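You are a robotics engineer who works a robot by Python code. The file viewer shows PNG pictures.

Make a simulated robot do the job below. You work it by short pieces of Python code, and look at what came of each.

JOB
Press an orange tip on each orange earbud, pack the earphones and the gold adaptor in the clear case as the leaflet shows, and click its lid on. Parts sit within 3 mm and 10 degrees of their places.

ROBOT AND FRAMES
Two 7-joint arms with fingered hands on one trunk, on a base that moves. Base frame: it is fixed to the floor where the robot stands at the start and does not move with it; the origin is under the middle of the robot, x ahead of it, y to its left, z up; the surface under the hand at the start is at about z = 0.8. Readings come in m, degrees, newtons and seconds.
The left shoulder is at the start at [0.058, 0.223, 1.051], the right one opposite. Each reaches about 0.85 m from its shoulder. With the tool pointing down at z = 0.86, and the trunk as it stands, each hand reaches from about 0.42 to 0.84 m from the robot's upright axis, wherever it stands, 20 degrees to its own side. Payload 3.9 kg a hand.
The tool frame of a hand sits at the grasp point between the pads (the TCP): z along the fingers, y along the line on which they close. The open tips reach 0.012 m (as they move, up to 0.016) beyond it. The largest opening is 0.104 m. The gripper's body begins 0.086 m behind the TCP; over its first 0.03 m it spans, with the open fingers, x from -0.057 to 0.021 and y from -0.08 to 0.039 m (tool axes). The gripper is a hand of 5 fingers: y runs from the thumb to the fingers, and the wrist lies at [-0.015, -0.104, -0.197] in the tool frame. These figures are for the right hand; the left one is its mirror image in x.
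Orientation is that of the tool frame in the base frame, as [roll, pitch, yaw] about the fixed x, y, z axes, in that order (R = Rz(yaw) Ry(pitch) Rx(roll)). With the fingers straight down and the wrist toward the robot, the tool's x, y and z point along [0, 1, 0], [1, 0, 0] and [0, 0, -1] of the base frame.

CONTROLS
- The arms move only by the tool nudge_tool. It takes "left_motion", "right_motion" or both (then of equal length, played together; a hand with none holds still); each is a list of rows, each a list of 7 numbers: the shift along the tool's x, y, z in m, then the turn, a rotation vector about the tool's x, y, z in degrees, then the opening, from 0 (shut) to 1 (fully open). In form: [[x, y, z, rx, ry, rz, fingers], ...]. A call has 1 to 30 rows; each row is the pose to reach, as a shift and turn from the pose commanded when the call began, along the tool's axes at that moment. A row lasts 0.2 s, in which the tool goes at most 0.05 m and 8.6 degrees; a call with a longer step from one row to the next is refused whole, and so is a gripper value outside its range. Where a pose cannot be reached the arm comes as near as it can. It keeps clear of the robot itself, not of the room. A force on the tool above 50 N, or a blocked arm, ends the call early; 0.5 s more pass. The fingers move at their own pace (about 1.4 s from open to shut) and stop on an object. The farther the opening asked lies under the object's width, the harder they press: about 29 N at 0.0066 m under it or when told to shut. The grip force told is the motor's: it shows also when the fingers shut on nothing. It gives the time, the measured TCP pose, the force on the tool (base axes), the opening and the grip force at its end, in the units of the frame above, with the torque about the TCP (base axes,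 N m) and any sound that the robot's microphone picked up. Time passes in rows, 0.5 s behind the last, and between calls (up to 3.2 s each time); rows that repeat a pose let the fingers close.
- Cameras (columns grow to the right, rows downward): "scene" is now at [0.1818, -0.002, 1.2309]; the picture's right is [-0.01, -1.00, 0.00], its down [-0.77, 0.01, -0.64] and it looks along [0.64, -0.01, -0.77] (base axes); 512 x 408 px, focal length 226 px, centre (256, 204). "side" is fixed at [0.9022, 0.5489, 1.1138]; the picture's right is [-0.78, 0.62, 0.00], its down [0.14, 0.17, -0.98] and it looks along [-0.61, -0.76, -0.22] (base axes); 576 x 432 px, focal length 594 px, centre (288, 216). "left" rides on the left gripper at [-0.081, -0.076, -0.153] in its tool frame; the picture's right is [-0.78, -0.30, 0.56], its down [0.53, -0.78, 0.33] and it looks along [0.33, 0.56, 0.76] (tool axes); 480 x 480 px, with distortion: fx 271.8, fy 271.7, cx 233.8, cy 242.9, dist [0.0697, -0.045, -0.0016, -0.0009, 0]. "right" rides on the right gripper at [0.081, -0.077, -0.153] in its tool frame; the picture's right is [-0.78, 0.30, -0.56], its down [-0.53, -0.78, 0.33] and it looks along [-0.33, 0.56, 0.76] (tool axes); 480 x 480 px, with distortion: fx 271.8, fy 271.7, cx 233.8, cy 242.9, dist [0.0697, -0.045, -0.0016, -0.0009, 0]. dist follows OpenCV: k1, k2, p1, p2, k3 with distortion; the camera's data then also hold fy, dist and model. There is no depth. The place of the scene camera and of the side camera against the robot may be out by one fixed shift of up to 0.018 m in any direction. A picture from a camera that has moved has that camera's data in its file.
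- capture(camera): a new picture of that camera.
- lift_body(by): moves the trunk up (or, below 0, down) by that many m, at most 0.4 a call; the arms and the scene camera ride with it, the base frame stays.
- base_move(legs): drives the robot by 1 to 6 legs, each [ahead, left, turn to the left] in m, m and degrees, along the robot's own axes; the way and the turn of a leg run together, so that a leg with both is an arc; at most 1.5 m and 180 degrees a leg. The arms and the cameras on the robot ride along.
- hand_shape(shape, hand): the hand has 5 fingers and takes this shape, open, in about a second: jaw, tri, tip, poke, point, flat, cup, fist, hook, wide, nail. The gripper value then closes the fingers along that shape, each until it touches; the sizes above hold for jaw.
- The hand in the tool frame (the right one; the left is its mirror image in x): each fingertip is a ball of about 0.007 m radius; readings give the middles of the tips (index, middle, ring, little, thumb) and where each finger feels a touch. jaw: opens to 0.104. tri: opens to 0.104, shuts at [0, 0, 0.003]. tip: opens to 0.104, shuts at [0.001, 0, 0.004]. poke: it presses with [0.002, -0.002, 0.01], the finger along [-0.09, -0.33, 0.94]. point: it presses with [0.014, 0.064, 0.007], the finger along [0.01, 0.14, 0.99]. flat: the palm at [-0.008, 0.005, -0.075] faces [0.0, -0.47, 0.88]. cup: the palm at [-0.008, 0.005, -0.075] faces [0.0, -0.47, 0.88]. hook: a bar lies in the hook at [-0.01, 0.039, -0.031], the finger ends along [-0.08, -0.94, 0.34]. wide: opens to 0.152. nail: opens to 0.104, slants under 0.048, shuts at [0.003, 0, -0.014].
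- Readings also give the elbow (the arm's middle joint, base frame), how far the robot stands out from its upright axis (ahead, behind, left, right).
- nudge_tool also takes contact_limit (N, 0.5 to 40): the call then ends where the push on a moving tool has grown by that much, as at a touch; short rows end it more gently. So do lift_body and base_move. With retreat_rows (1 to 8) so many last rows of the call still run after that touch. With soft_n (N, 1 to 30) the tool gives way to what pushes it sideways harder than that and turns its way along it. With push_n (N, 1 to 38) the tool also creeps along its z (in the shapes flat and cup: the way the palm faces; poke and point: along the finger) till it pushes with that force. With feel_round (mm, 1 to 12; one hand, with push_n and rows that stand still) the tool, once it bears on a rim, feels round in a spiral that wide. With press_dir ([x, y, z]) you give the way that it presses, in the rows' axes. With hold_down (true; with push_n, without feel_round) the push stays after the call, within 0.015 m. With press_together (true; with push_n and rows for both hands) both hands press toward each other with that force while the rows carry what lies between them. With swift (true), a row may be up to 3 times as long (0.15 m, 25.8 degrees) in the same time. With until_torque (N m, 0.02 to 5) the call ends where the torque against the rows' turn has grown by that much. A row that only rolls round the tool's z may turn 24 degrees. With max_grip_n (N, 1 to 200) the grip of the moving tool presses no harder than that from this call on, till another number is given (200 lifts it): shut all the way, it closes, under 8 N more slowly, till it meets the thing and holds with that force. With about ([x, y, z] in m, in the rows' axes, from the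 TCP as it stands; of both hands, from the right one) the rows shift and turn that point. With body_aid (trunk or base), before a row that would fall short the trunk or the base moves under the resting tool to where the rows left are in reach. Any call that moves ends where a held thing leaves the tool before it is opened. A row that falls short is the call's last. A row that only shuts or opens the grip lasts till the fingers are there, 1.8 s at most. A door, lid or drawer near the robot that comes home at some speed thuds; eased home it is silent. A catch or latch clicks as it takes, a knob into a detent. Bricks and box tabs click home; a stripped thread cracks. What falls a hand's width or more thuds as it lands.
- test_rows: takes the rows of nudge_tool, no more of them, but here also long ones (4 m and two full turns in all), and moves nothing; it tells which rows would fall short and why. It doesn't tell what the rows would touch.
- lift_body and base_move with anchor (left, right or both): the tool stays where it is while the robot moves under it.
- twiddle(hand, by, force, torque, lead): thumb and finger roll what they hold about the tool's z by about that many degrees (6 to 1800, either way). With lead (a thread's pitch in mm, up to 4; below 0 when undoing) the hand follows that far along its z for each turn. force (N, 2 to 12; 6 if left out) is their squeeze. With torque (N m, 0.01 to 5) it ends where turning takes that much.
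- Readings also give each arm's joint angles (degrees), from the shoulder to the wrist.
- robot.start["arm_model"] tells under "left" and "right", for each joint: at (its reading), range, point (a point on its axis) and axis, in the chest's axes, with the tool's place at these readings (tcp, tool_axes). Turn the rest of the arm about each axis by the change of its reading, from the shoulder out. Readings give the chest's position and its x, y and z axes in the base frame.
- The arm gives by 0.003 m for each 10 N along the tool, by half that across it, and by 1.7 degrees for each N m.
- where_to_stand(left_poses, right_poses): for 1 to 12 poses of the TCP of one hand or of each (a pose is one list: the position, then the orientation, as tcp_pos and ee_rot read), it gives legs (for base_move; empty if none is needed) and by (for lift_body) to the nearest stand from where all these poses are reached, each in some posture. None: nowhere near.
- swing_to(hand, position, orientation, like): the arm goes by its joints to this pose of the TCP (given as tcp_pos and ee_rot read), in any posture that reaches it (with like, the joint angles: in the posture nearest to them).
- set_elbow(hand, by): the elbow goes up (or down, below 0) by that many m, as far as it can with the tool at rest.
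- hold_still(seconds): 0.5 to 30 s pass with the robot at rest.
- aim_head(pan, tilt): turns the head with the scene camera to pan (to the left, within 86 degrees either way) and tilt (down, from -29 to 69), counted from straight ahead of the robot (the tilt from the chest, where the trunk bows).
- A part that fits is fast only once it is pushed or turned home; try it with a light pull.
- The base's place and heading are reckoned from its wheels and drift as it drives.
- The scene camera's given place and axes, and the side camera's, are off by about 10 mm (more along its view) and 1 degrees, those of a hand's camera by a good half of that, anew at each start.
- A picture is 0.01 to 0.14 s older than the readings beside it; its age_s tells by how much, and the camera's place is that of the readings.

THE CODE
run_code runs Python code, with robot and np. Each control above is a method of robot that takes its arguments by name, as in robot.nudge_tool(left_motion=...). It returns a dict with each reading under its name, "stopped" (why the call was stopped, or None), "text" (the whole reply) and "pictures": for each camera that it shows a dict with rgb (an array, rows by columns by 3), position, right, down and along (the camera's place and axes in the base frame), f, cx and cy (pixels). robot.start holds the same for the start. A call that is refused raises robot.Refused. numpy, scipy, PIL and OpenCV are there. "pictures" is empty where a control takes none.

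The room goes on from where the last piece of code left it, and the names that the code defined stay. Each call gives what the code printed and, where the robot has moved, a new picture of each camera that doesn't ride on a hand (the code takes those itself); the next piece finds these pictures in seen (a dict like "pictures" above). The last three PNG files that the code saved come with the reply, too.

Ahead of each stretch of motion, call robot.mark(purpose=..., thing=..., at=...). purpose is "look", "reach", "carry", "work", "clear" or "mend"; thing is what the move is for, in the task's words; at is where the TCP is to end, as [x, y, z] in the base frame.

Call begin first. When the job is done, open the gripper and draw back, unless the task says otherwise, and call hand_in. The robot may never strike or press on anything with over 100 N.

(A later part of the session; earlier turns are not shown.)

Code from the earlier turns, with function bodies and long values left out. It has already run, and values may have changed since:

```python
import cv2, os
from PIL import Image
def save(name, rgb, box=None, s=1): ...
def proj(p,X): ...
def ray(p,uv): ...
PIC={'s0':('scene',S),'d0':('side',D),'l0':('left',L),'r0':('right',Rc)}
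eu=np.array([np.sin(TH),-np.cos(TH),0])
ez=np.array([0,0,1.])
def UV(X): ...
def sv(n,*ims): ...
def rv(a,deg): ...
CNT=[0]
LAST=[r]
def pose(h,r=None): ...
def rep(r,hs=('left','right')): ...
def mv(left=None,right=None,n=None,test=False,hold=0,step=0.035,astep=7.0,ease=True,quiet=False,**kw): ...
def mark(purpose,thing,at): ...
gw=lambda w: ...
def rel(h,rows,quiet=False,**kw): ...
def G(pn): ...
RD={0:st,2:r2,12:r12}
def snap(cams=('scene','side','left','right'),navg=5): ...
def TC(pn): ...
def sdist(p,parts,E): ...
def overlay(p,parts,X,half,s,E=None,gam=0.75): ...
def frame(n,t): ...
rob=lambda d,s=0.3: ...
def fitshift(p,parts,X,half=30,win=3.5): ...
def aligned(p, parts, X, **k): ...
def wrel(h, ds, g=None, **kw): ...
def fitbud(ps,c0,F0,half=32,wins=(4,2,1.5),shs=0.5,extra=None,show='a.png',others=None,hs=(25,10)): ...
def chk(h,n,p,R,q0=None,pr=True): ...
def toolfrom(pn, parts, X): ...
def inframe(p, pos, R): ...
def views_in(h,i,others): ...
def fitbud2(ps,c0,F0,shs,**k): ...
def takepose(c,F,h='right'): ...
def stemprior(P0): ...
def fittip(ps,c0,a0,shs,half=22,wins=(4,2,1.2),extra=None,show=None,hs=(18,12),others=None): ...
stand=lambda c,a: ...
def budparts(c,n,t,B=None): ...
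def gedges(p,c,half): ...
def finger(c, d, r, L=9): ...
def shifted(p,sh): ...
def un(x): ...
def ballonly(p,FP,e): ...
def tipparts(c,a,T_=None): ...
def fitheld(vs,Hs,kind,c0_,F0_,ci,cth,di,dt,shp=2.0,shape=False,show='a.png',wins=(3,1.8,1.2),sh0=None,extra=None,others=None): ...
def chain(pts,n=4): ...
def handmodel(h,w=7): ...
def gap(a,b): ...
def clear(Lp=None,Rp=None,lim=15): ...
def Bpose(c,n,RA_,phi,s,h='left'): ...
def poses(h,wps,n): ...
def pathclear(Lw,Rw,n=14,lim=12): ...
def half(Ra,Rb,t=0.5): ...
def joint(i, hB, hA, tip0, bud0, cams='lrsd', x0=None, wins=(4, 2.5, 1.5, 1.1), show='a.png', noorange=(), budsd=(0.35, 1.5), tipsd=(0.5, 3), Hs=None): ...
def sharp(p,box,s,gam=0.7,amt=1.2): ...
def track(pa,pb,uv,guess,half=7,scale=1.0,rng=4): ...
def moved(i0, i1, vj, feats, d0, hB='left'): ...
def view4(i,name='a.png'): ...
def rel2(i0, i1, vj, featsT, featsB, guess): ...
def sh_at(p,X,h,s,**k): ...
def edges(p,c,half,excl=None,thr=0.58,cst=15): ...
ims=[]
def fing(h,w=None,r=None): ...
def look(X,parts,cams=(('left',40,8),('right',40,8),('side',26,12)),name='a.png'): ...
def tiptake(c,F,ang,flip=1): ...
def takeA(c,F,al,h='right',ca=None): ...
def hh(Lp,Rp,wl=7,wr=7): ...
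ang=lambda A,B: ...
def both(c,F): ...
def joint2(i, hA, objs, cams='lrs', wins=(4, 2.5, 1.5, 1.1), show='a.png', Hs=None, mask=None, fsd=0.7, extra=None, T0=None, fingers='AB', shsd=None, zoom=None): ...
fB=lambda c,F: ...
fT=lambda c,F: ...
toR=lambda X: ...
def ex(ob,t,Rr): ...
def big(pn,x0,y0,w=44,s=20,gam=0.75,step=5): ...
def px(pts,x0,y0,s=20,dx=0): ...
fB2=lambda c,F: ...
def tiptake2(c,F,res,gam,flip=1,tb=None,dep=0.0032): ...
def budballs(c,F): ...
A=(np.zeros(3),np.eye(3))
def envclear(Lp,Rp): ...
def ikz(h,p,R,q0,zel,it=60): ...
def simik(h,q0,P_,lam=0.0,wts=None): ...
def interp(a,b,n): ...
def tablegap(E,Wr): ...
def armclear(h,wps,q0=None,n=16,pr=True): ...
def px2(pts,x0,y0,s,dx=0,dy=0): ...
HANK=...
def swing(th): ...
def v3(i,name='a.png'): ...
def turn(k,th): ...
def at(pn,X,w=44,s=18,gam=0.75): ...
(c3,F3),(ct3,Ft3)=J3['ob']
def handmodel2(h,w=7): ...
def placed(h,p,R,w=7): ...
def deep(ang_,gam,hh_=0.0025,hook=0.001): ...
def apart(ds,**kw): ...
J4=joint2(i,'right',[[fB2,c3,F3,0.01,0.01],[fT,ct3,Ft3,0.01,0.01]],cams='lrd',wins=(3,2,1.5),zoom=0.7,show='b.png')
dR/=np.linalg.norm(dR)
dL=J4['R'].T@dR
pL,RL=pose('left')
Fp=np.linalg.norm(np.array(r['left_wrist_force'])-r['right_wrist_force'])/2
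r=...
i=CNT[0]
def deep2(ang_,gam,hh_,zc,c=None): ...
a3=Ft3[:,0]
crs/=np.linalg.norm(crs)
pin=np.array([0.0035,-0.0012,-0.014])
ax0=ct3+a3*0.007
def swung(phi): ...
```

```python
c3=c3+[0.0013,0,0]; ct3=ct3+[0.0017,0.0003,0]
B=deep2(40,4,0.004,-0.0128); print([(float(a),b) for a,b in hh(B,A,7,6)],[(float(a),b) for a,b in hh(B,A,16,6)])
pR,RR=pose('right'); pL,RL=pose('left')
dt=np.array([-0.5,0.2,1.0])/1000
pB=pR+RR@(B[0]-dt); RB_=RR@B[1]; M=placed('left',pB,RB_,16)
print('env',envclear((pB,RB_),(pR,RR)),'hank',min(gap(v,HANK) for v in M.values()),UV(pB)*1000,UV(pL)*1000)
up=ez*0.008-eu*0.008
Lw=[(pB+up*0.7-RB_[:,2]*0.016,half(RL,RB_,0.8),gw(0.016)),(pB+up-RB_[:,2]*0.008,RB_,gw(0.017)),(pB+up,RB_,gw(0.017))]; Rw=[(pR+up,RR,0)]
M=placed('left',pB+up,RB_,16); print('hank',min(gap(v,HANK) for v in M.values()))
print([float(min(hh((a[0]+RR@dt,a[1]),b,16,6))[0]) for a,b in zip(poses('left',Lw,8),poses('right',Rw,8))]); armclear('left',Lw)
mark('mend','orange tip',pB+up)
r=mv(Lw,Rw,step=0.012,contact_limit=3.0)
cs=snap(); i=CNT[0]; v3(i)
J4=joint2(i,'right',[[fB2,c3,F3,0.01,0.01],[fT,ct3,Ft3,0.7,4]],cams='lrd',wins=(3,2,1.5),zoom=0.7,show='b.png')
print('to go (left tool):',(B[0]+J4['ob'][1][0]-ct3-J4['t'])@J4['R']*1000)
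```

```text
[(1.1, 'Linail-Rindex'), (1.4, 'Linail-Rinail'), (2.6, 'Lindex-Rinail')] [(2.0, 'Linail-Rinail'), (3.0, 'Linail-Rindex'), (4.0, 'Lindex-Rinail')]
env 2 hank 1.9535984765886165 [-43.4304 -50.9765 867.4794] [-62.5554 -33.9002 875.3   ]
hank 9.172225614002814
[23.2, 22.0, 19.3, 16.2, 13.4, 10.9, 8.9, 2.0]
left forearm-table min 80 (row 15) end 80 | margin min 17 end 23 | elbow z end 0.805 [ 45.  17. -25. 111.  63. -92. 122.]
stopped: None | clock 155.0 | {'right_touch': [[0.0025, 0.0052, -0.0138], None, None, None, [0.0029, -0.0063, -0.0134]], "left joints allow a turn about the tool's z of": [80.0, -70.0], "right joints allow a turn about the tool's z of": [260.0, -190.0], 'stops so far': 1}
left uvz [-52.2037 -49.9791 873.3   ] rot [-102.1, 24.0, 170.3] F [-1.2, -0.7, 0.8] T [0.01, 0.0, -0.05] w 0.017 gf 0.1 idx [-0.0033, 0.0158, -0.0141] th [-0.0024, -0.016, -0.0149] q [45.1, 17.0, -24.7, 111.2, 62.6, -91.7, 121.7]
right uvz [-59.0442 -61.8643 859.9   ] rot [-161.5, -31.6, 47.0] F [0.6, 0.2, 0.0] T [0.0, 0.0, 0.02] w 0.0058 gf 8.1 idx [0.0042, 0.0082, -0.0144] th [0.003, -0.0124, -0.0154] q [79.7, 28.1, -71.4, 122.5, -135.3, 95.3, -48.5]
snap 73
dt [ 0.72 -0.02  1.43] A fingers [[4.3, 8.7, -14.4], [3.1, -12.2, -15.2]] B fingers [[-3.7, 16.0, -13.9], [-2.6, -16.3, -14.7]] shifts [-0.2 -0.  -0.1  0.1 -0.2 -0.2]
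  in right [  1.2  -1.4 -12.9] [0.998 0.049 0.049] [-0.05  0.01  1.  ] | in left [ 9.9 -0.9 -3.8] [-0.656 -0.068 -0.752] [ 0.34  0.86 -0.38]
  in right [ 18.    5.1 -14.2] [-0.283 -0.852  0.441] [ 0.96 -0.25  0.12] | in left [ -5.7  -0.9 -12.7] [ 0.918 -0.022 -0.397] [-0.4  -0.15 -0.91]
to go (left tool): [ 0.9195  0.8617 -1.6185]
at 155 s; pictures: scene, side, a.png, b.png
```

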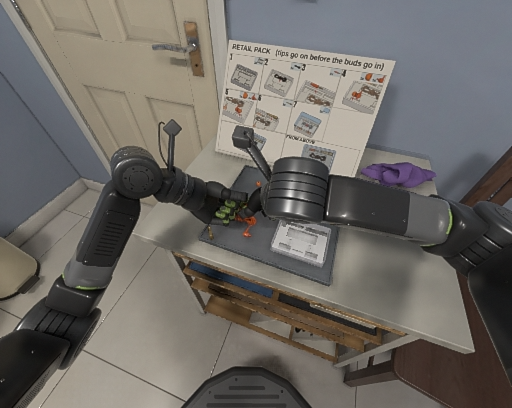

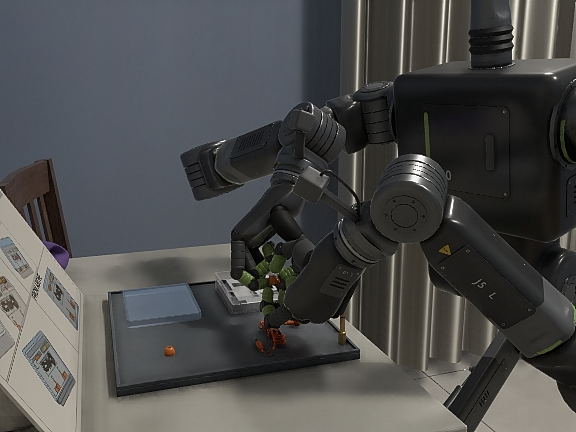

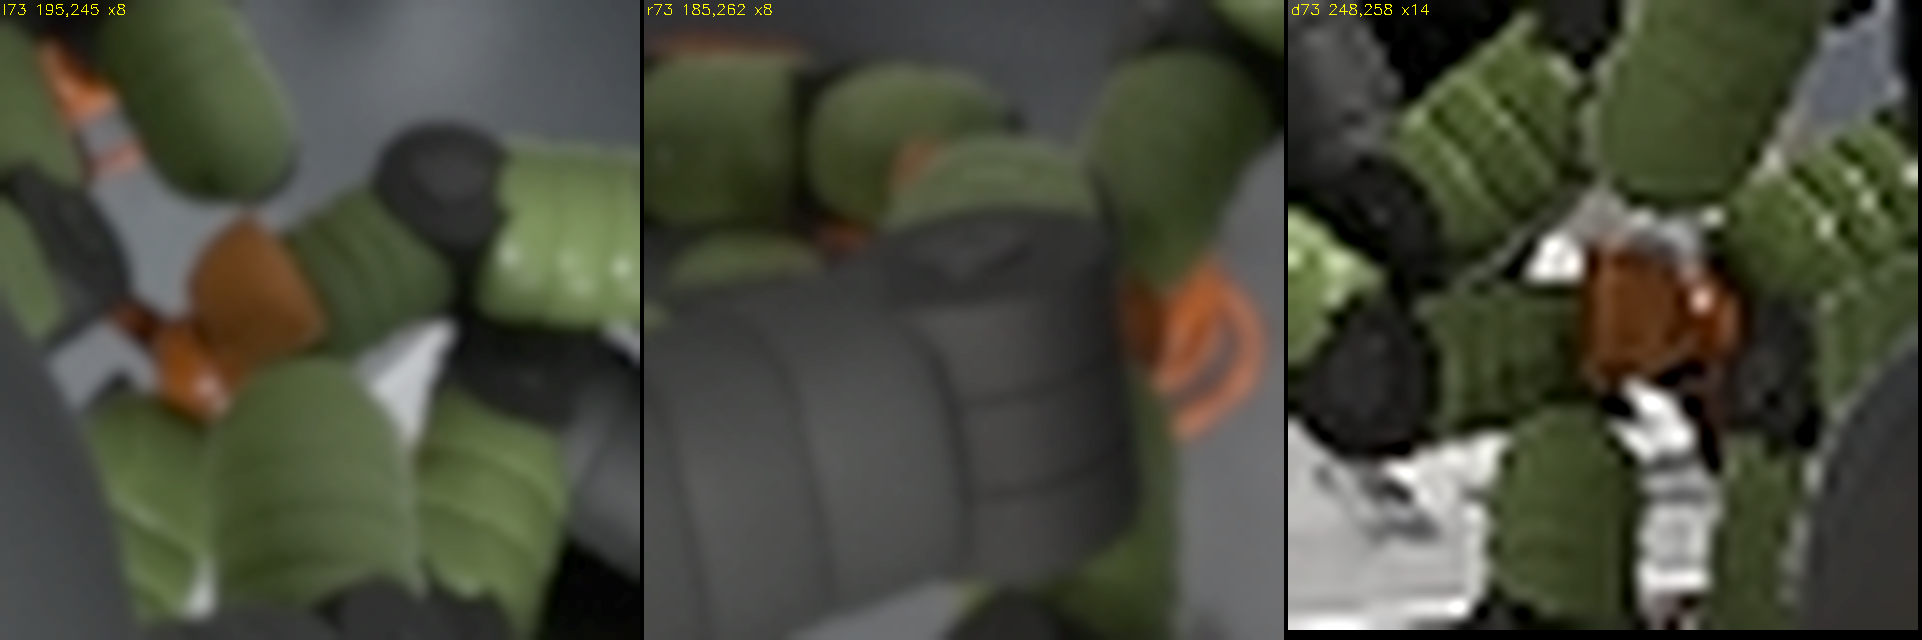

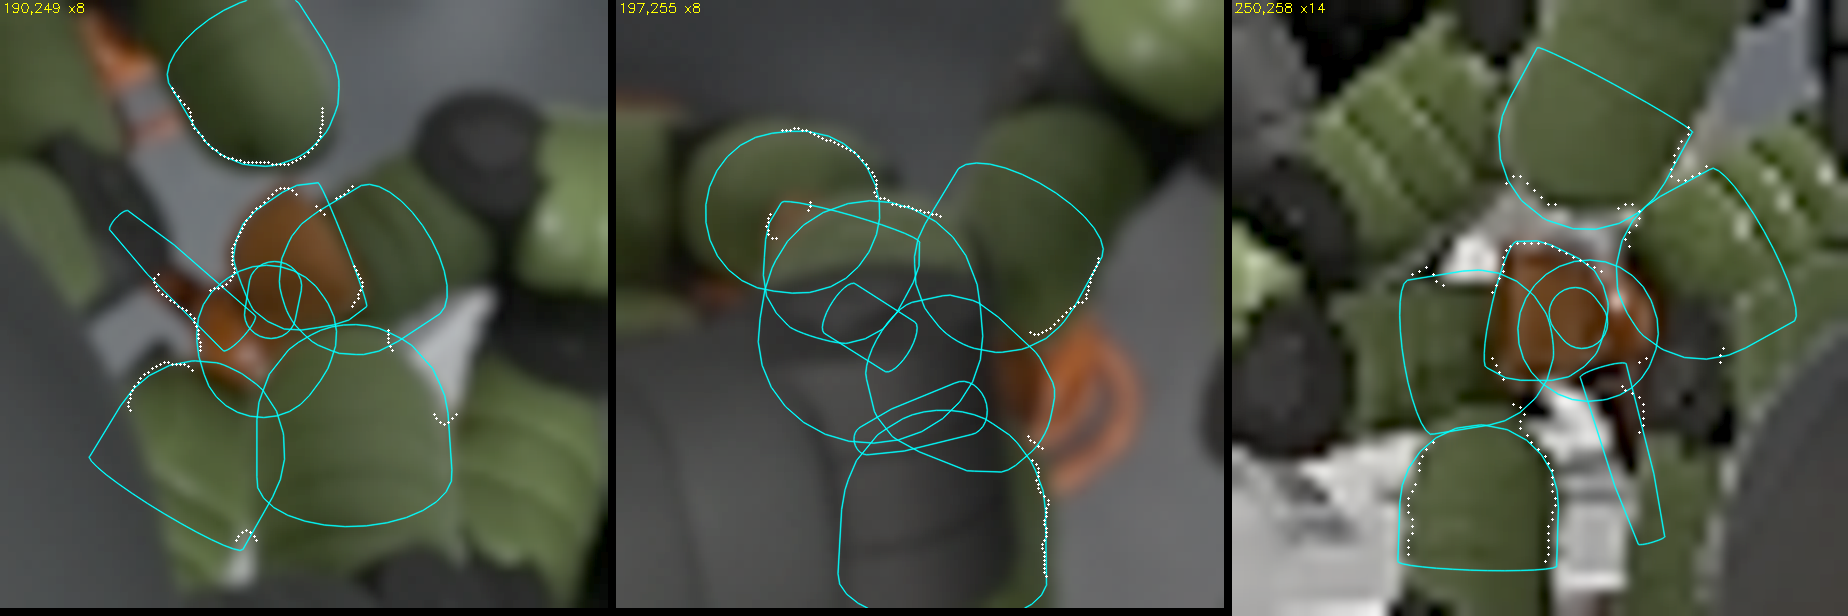

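```python
g=gw(0.0105); x_,y_=0.0013,0.0005
r=rel('left',[[x_,y_,-0.0008,0,0,0,g],[x_,y_,-0.0006,0,0,0,g],[x_,y_,-0.0002,0,0,0,0],[x_,y_,0.0003,0,0,0,0],[x_,y_,0.0008,0,0,0,0],[x_,y_,0.0008,0,0,0,0]],max_grip_n=9)
if r['left_grasp_force']>7:
    r=robot.nudge_tool(left_motion=[[0,0,0.0005,0,0,0,0]],right_motion=[[0,0,0,0,0,0,0]],max_grip_n=24); LAST[0]=r; rep(r)
cs=snap(); i=CNT[0]; v3(i)
```

```text
stopped: None | clock 157.0 | {'left_touch': [[-0.0044, 0.0057, -0.0131], None, None, None, [-0.0032, -0.006, -0.0141]], 'right_touch': [[0.0043, 0.0048, -0.0139], None, None, None, [0.0051, -0.006, -0.0148]], "left joints allow a turn about the tool's z of": [80.0, -70.0], 'stops so far': 1}
left uvz [-51.6756 -50.5279 873.5   ] rot [-102.1, 24.0, 170.2] F [-0.3, 1.2, -0.9] T [0.0, -0.03, 0.02] w 0.0079 gf 8.6 idx [-0.004, 0.0101, -0.0138] th [-0.0027, -0.011, -0.0168] q [44.9, 17.1, -24.8, 111.5, 62.5, -91.6, 121.8]
stopped: None | clock 157.7 | {'left_touch': [[-0.004, 0.0052, -0.0098], None, None, None, [-0.0038, -0.0061, -0.0115]], 'right_touch': [[0.0039, 0.0046, -0.0138], None, None, None, [0.0037, -0.0062, -0.0161]], "left joints allow a turn about the tool's z of": [80.0, -70.0], "right joints allow a turn about the tool's z of": [260.0, -190.0], 'stops so far': 1}
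left uvz [-51.3014 -50.3865 873.6   ] rot [-102.2, 24.0, 170.0] F [-0.5, 2.0, 0.8] T [0.02, 0.03, 0.01] w 0.0067 gf 23.6 idx [-0.004, 0.0101, -0.0138] th [-0.0031, -0.0098, -0.0166] q [44.9, 17.1, -24.8, 111.4, 62.5, -91.6, 121.9]
right uvz [-58.5057 -61.8747 859.8   ] rot [-161.5, -31.5, 46.9] F [-0.5, -1.2, -0.1] T [0.04, -0.03, -0.01] w 0.0055 gf 24.1 idx [0.0038, 0.009, -0.0141] th [0.0051, -0.0094, -0.0154] q [79.7, 28.1, -71.4, 122.6, -135.4, 95.3, -48.5]
snap 74
at 158 s; pictures: scene, side, a.png
```

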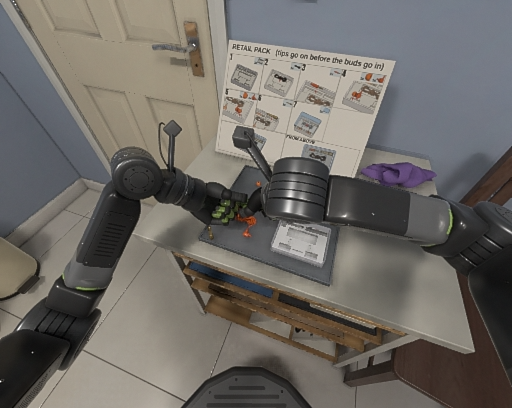

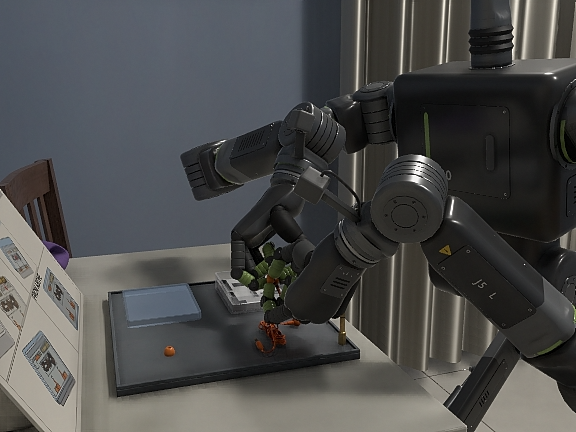

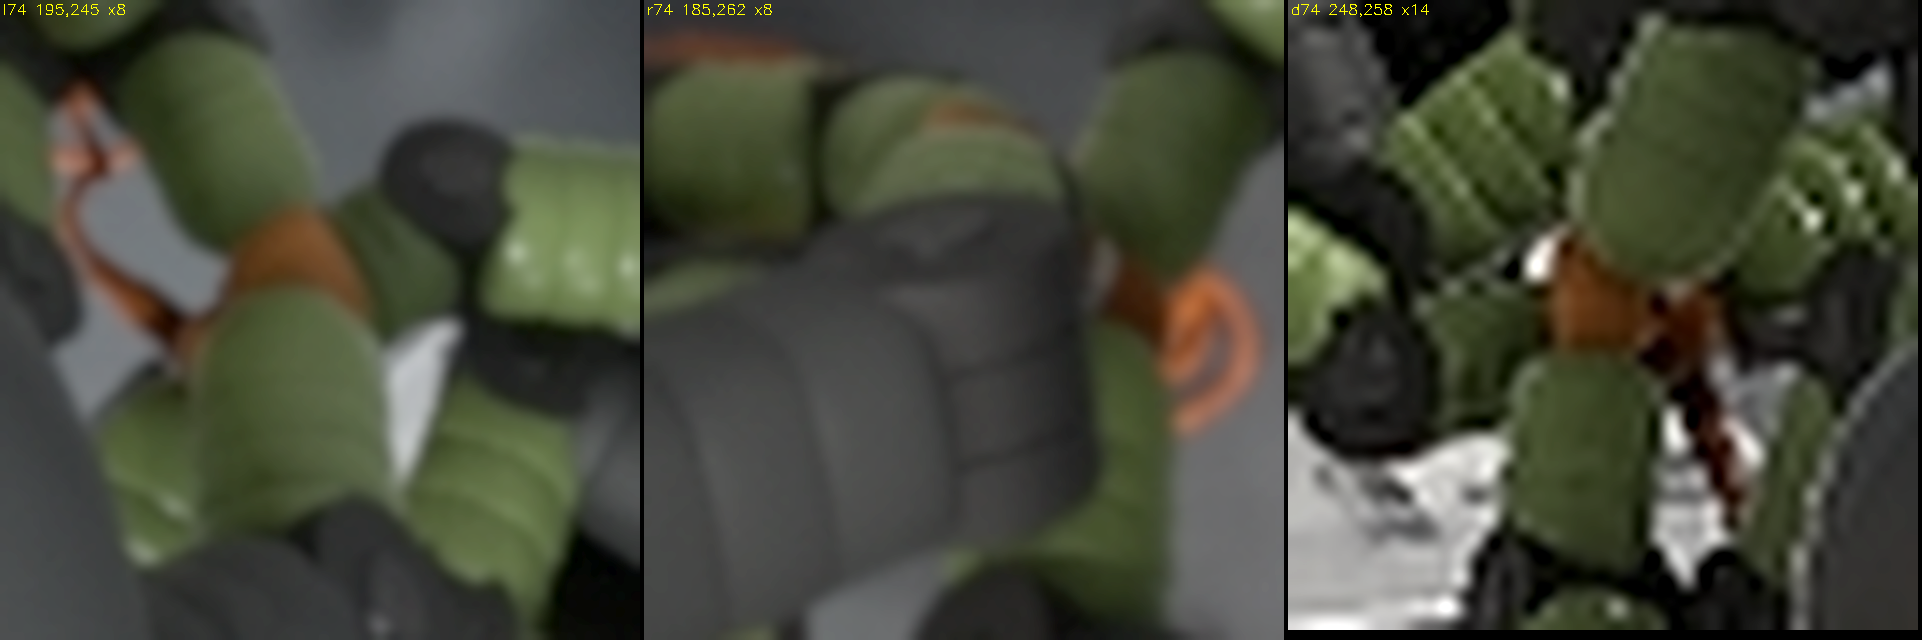

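```python
dS=-crs+0.1*a3; dS/=np.linalg.norm(dS); pR,RR=pose('right'); mark('mend','orange tip',pR+RR@dS*0.012)
r=rel('right',[[*(dS*d/1000),0,0,0,0] for d in (2,4.5,7,9.5,12)],contact_limit=13); rep(r,['left'])
cs=snap(); i=CNT[0]; v3(i)
```

```text
stopped: None | clock 159.0 | {'left_touch': [[-0.0038, 0.0049, -0.0104], None, None, None, [-0.0029, -0.0052, -0.012]], 'right_touch': [[0.0042, 0.0071, -0.0133], None, None, None, [0.0047, -0.0041, -0.0138]], "right joints allow a turn about the tool's z of": [260.0, -190.0], 'stops so far': 1}
right uvz [-55.6783 -64.5478 865.6   ] rot [-161.2, -31.3, 46.5] F [6.3, -1.0, -3.3] T [0.02, 0.17, -0.03] w 0.0039 gf 23.9 idx [0.0027, 0.0105, -0.0126] th [0.007, -0.0085, -0.0158] q [80.3, 28.2, -70.7, 123.4, -134.1, 96.5, -48.0]
stopped: None | clock 159.0 | {'left_touch': [[-0.0038, 0.0049, -0.0104], None, None, None, [-0.0029, -0.0052, -0.012]], 'right_touch': [[0.0042, 0.0071, -0.0133], None, None, None, [0.0047, -0.0041, -0.0138]], "right joints allow a turn about the tool's z of": [260.0, -190.0], 'stops so far': 1}
left uvz [-49.0831 -52.8622 876.9   ] rot [-102.0, 24.2, 170.2] F [-5.9, 1.3, 7.6] T [0.09, -0.02, 0.06] w 0.0055 gf 24.0 idx [-0.0042, 0.0088, -0.0133] th [-0.0037, -0.0107, -0.0158] q [45.0, 17.0, -24.8, 111.9, 62.6, -91.8, 122.2]
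snap 75
at 159 s; pictures: scene, side, a.png
```

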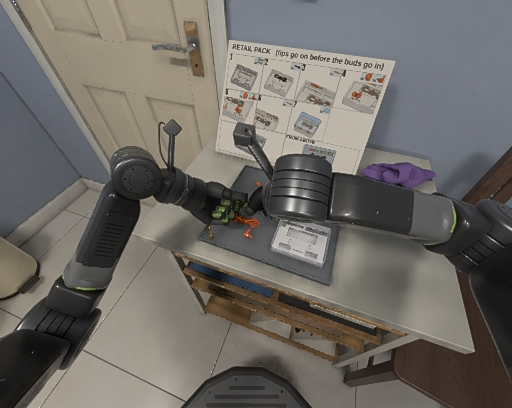

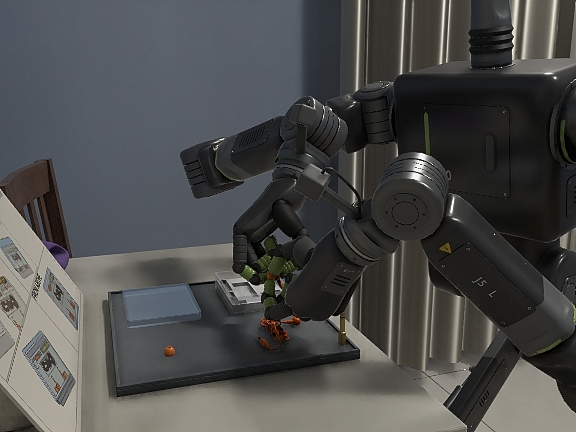

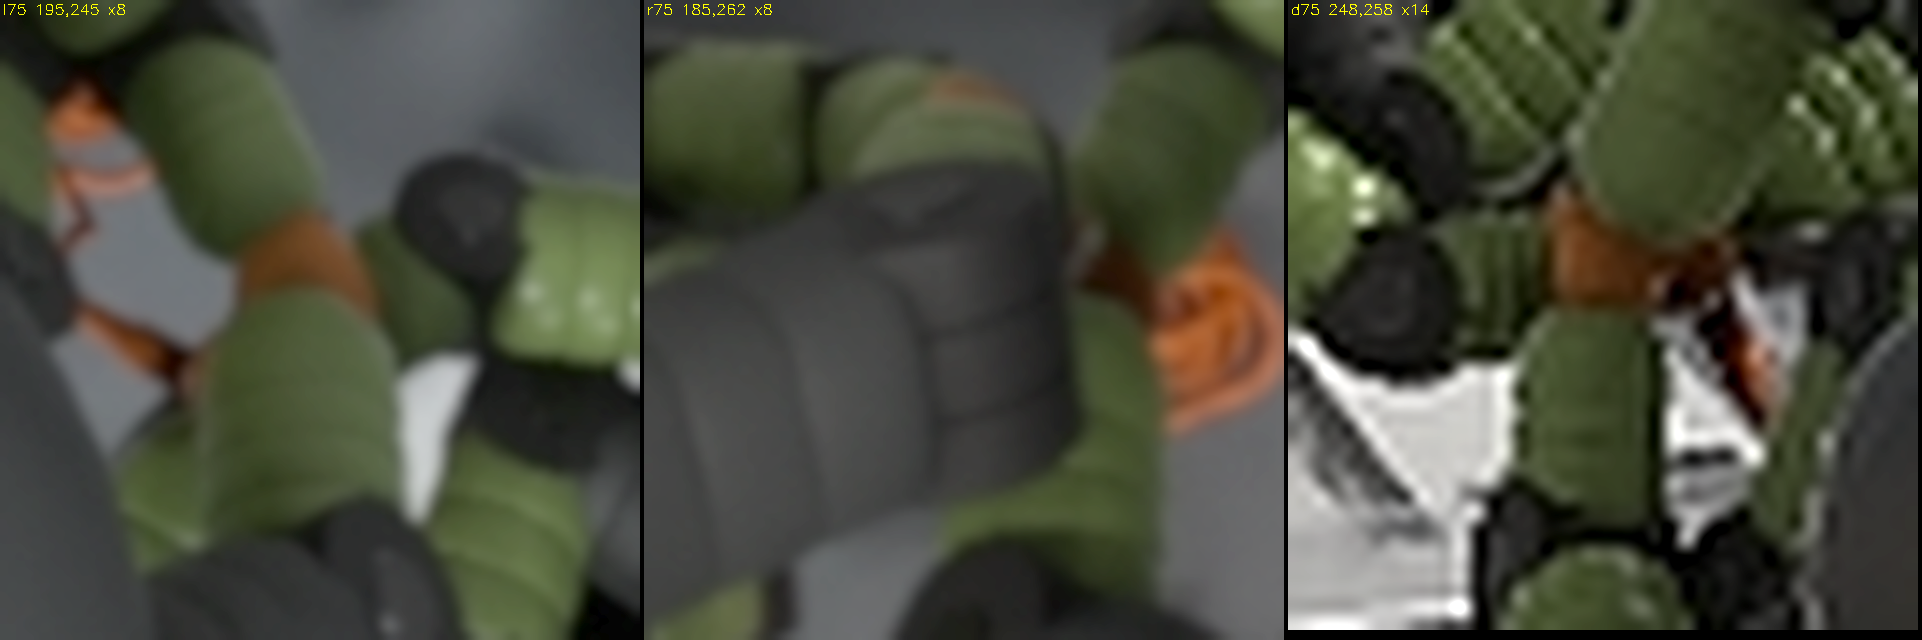

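```python
pR,RR=pose('right'); pL,RL=pose('left')
dS=-crs*0.9+0.1*a3+np.array([0.1,0,0]); dS/=np.linalg.norm(dS); dLw=RL.T@(RR@dS)
ds=(1.5,3.5,5.5,7.5,9)
r=robot.nudge_tool(left_motion=[[float(v) for v in (*(-dLw*d/1000),0,0,0,0)] for d in ds],right_motion=[[0,0,0,0,0,0,0]]*len(ds),contact_limit=9); LAST[0]=r; rep(r)
cs=snap(); i=CNT[0]; v3(i)
```

```text
stopped: None | clock 160.3 | {'left_touch': [[-0.0045, 0.0034, -0.0095], None, None, None, [-0.0028, -0.008, -0.0112]], 'right_touch': [[0.0043, 0.0081, -0.0117], None, None, None, [0.0043, -0.0039, -0.013]], "left joints allow a turn about the tool's z of": [80.0, -70.0], "right joints allow a turn about the tool's z of": [260.0, -190.0], 'stops so far': 1}
left uvz [-50.285  -49.6817 872.    ] rot [-101.8, 24.3, 170.2] F [-10.3, 2.2, 12.4] T [0.08, -0.01, 0.08] w 0.0053 gf 24.2 idx [-0.0036, 0.0077, -0.0142] th [-0.0035, -0.0132, -0.016] q [44.5, 17.0, -24.9, 111.0, 62.5, -90.8, 121.0]
right uvz [-55.6408 -65.4958 864.4   ] rot [-161.0, -31.1, 46.3] F [10.3, -1.6, -7.9] T [0.07, 0.24, 0.02] w 0.0026 gf 23.6 idx [0.0029, 0.0124, -0.0124] th [0.0065, -0.0075, -0.0148] q [80.2, 28.1, -70.8, 123.2, -134.0, 96.5, -48.0]
snap 76
at 160 s; pictures: scene, side, a.png
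```

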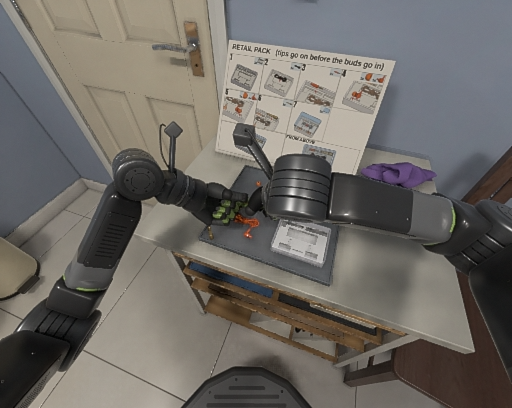

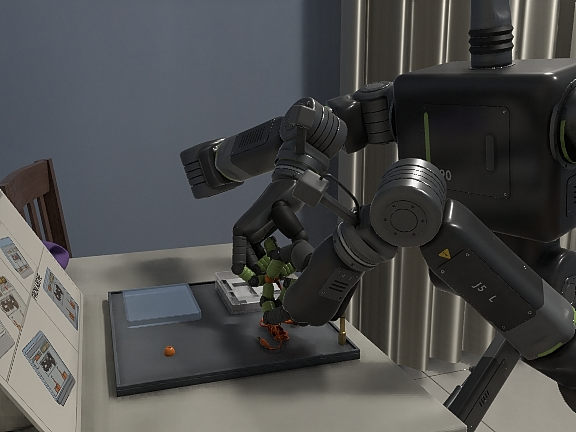

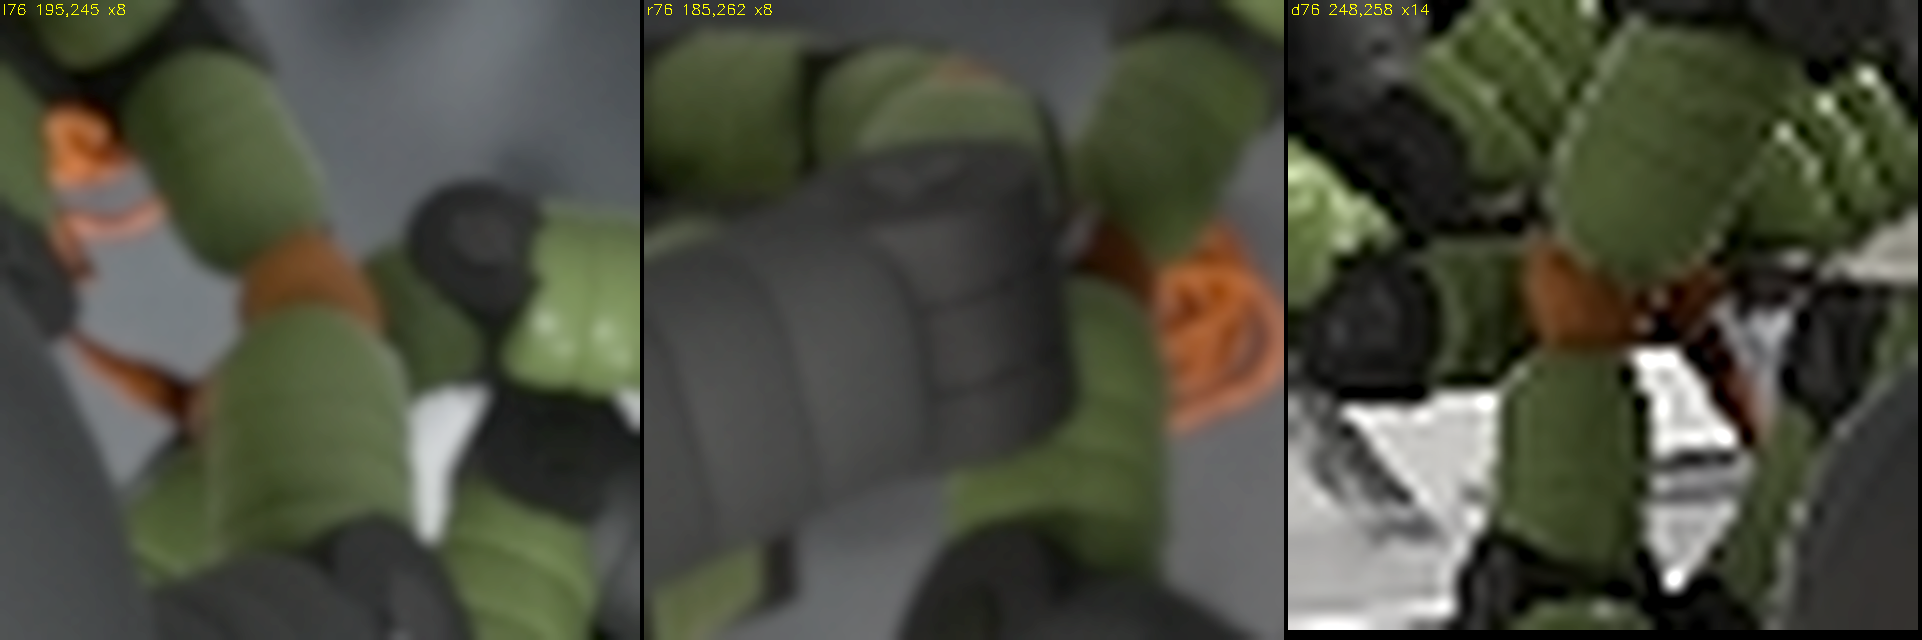

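```python
import inspect
snap()
print(CNT)
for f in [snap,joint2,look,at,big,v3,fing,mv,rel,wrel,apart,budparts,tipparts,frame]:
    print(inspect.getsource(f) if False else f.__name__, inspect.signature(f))
print(RD[CNT[0]-1].keys() if (CNT[0]-1) in RD else RD.keys())
```

```text
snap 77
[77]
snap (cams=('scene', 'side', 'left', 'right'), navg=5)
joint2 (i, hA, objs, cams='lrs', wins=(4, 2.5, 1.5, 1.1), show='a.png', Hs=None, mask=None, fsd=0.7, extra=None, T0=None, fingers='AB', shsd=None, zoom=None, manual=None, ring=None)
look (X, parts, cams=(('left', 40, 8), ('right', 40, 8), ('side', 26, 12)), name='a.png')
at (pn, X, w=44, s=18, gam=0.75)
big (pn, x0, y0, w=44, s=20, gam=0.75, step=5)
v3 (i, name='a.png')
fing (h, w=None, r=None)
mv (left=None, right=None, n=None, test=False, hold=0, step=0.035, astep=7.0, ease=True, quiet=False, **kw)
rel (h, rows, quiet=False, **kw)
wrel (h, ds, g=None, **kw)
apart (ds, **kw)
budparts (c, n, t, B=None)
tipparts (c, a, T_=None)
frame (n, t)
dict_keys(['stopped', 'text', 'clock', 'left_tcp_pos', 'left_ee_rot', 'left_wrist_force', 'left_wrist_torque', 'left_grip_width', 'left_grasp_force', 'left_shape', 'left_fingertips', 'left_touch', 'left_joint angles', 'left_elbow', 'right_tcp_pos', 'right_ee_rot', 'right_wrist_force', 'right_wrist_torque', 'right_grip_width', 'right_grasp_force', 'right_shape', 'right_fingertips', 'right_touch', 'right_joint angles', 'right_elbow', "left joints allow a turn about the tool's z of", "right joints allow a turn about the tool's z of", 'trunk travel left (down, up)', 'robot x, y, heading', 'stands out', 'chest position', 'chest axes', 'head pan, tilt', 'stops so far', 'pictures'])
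at 160 s; pictures: none, as the robot has not moved
```

```python
print(RD[77]['text'][:2500])
for k in 'lrds':
    print(k, PIC[k+'77']['rgb'].shape)
XL=np.array(RD[77]['left_tcp_pos']);XR=np.array(RD[77]['right_tcp_pos'])
Xm=(XL+XR)/2
print(Xm)
from PIL import Image
ims=[at(k+'77',Xm,w=w,s=s) for k,w,s in [('l',70,12),('r',70,12)]]
print(type(ims[0]))
```

```text
clock: 160.3
left_tcp_pos: [0.4833, -0.0134, 0.872]
left_ee_rot: [-101.8, 24.3, 170.2]
left_wrist_force: [-10.3, 2.2, 12.4]
left_wrist_torque: [0.08, -0.01, 0.08]
left_grip_width: 0.0053
left_grasp_force: 24.2
left_shape: nail
left_fingertips: [[-0.0036, 0.0077, -0.0142], [0.0081, -0.0017, -0.0588], [0.0247, -0.0039, -0.0645], [0.037, -0.0058, -0.0705], [-0.0035, -0.0132, -0.016]]
left_touch: [[-0.0045, 0.0034, -0.0095], -, -, -, [-0.0028, -0.008, -0.0112]]
left_joint angles: [44.5, 17.0, -24.9, 111.0, 62.5, -90.8, 121.0]
left_elbow: [0.2537, 0.3097, 0.806]
right_tcp_pos: [0.4704, -0.0028, 0.8644]
right_ee_rot: [-161.0, -31.1, 46.3]
right_wrist_force: [10.3, -1.6, -7.9]
right_wrist_torque: [0.07, 0.24, 0.02]
right_grip_width: 0.0026
right_grasp_force: 23.6
right_shape: nail
right_fingertips: [[0.0029, 0.0124, -0.0124], [-0.0082, -0.0011, -0.058], [-0.0246, -0.0043, -0.0648], [-0.0369, -0.0049, -0.0716], [0.0065, -0.0075, -0.0148]]
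right_touch: [[0.0043, 0.0081, -0.0117], -, -, -, [0.0043, -0.0039, -0.013]]
right_joint angles: [80.2, 28.1, -70.8, 123.2, -134.0, 96.5, -48.0]
right_elbow: [0.3384, -0.3614, 0.9637]
left joints allow a turn about the tool's z of: [80.0, -70.0]
right joints allow a turn about the tool's z of: [260.0, -190.0]
trunk travel left (down, up): [-0.176, 0.215]
robot x, y, heading: [-0.0, 0.0014, -0.2]
stands out: [0.528, 0.423, 0.38, 0.431]
chest position: [0.0196, -0.0005, 1.058]
chest axes: [[0.9861, 0.0, -0.1664], [0.0, 1.0, 0.0], [0.1664, 0.0, 0.9861]]
head pan, tilt: [-0.6, 40.6]
stops so far: 1
Traceback (most recent call last):
  File "code151", line 3, in <module>
    print(k, PIC[k+'77']['rgb'].shape)
             ~~~~~~~~~~~^^^^^^^
TypeError: tuple indices must be integers or slices, not str
at 160 s; pictures: none, as the robot has not moved
```

```python
print([type(x) for x in PIC['l77']], [getattr(x,'shape',None) for x in PIC['l77']])
XL=np.array(RD[77]['left_tcp_pos']);XR=np.array(RD[77]['right_tcp_pos'])
Xm=(XL+XR)/2
r_=v3(77)
print(type(r_))
import os
print(os.getcwd())
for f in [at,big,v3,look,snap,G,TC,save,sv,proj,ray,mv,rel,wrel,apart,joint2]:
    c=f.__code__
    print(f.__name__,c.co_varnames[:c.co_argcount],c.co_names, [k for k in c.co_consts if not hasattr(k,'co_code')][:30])
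```

```text
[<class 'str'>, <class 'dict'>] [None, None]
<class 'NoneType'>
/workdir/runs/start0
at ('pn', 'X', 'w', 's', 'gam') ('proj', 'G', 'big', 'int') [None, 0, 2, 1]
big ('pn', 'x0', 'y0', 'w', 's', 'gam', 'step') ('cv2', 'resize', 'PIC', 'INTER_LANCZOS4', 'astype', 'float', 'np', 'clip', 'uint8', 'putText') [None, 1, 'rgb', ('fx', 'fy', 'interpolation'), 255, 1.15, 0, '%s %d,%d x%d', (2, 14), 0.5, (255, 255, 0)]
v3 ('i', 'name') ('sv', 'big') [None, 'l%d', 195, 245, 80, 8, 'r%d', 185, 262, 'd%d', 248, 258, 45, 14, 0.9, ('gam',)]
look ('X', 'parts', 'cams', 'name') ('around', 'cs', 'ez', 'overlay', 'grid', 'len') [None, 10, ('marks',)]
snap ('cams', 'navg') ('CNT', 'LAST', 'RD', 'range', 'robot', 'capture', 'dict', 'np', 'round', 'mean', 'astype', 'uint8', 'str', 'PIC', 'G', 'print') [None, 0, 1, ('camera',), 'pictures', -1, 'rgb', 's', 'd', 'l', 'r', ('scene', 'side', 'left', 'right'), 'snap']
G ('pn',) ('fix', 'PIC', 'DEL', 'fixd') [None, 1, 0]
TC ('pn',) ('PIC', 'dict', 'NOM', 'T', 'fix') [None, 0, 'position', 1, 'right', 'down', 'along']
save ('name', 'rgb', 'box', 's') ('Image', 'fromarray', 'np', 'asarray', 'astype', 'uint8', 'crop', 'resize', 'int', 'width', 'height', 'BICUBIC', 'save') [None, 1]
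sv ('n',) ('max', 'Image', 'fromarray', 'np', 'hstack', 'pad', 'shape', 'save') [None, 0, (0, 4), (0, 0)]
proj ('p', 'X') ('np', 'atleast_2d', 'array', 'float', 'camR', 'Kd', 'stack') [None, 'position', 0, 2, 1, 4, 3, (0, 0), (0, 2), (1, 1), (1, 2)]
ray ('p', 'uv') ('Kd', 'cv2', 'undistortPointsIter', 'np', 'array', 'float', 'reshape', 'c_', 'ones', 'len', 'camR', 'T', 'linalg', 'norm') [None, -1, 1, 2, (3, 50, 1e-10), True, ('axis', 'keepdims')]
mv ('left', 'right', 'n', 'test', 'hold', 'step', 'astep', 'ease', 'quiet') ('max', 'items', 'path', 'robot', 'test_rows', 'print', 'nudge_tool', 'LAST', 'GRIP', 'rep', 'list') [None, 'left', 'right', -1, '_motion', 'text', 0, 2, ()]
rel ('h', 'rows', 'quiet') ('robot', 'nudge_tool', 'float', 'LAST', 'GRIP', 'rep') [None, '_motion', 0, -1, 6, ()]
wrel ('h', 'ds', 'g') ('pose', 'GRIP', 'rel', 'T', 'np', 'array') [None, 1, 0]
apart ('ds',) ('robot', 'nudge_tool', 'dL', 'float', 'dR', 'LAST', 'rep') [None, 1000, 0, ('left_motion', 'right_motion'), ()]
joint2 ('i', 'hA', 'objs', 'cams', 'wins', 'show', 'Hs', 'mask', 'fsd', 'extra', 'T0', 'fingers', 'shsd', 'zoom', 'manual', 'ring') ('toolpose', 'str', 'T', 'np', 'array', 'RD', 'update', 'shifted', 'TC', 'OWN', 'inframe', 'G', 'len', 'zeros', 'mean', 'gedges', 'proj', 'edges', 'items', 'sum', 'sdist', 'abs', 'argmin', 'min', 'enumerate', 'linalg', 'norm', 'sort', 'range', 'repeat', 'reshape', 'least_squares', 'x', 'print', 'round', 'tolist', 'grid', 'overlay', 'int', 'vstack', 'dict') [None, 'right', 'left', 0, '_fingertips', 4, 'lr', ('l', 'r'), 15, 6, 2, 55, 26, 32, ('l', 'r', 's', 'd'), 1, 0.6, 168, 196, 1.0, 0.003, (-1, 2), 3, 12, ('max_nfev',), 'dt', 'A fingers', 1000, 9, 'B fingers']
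at 160 s; pictures: a.png
```

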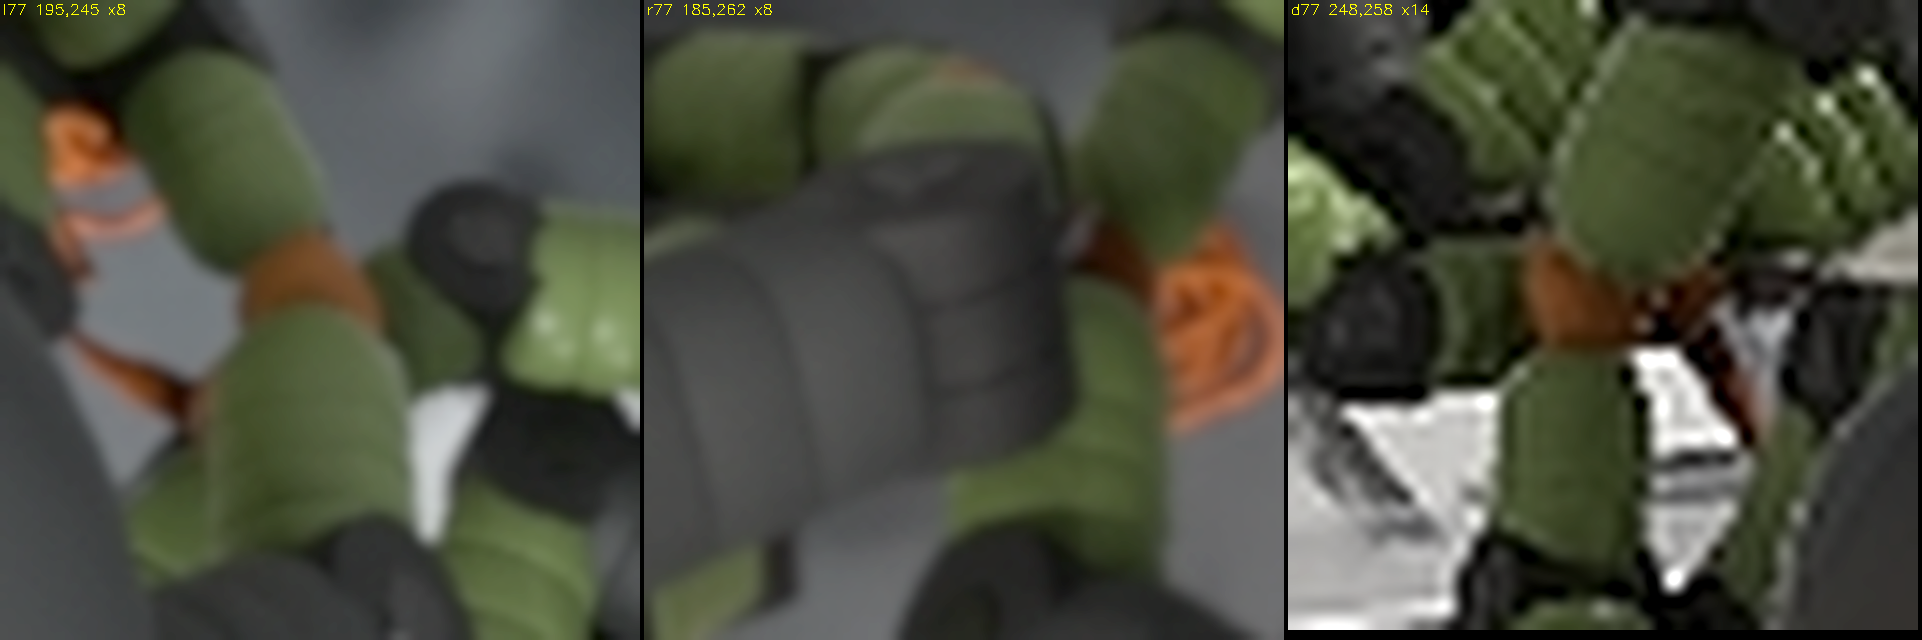

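```python
def im(pn): return PIC[pn][1]['rgb']
sv('a.png',cv2.resize(im('s77'),None,fx=1.8,fy=1.8,interpolation=cv2.INTER_CUBIC),cv2.resize(im('d77'),None,fx=1.7,fy=1.7,interpolation=cv2.INTER_CUBIC))
sv('b.png',cv2.resize(im('l77'),None,fx=2,fy=2,interpolation=cv2.INTER_CUBIC),cv2.resize(im('r77'),None,fx=2,fy=2,interpolation=cv2.INTER_CUBIC))
rows=[]
for i in (73,74,75,76):
    rows.append(np.hstack([big('l%d'%i,195,245,80,5)[:400,:400],big('r%d'%i,185,262,80,5)[:400,:400],big('d%d'%i,248,258,45,9,gam=0.9)[:400,:400]]))
    print(i,RD[i]['clock'],RD[i]['left_wrist_force'],RD[i]['right_wrist_force'],RD[i]['left_grip_width'],RD[i]['right_grip_width'])
Image.fromarray(np.vstack(rows)).save('c.png')
```

```text
73 155.0 [-1.2, -0.7, 0.8] [0.6, 0.2, 0.0] 0.017 0.0058
74 157.7 [-0.5, 2.0, 0.8] [-0.5, -1.2, -0.1] 0.0067 0.0055
75 159.0 [-5.9, 1.3, 7.6] [6.3, -1.0, -3.3] 0.0055 0.0039
76 160.3 [-10.3, 2.2, 12.4] [10.3, -1.6, -7.9] 0.0053 0.0026
at 160 s; pictures: a.png, b.png, c.png
```

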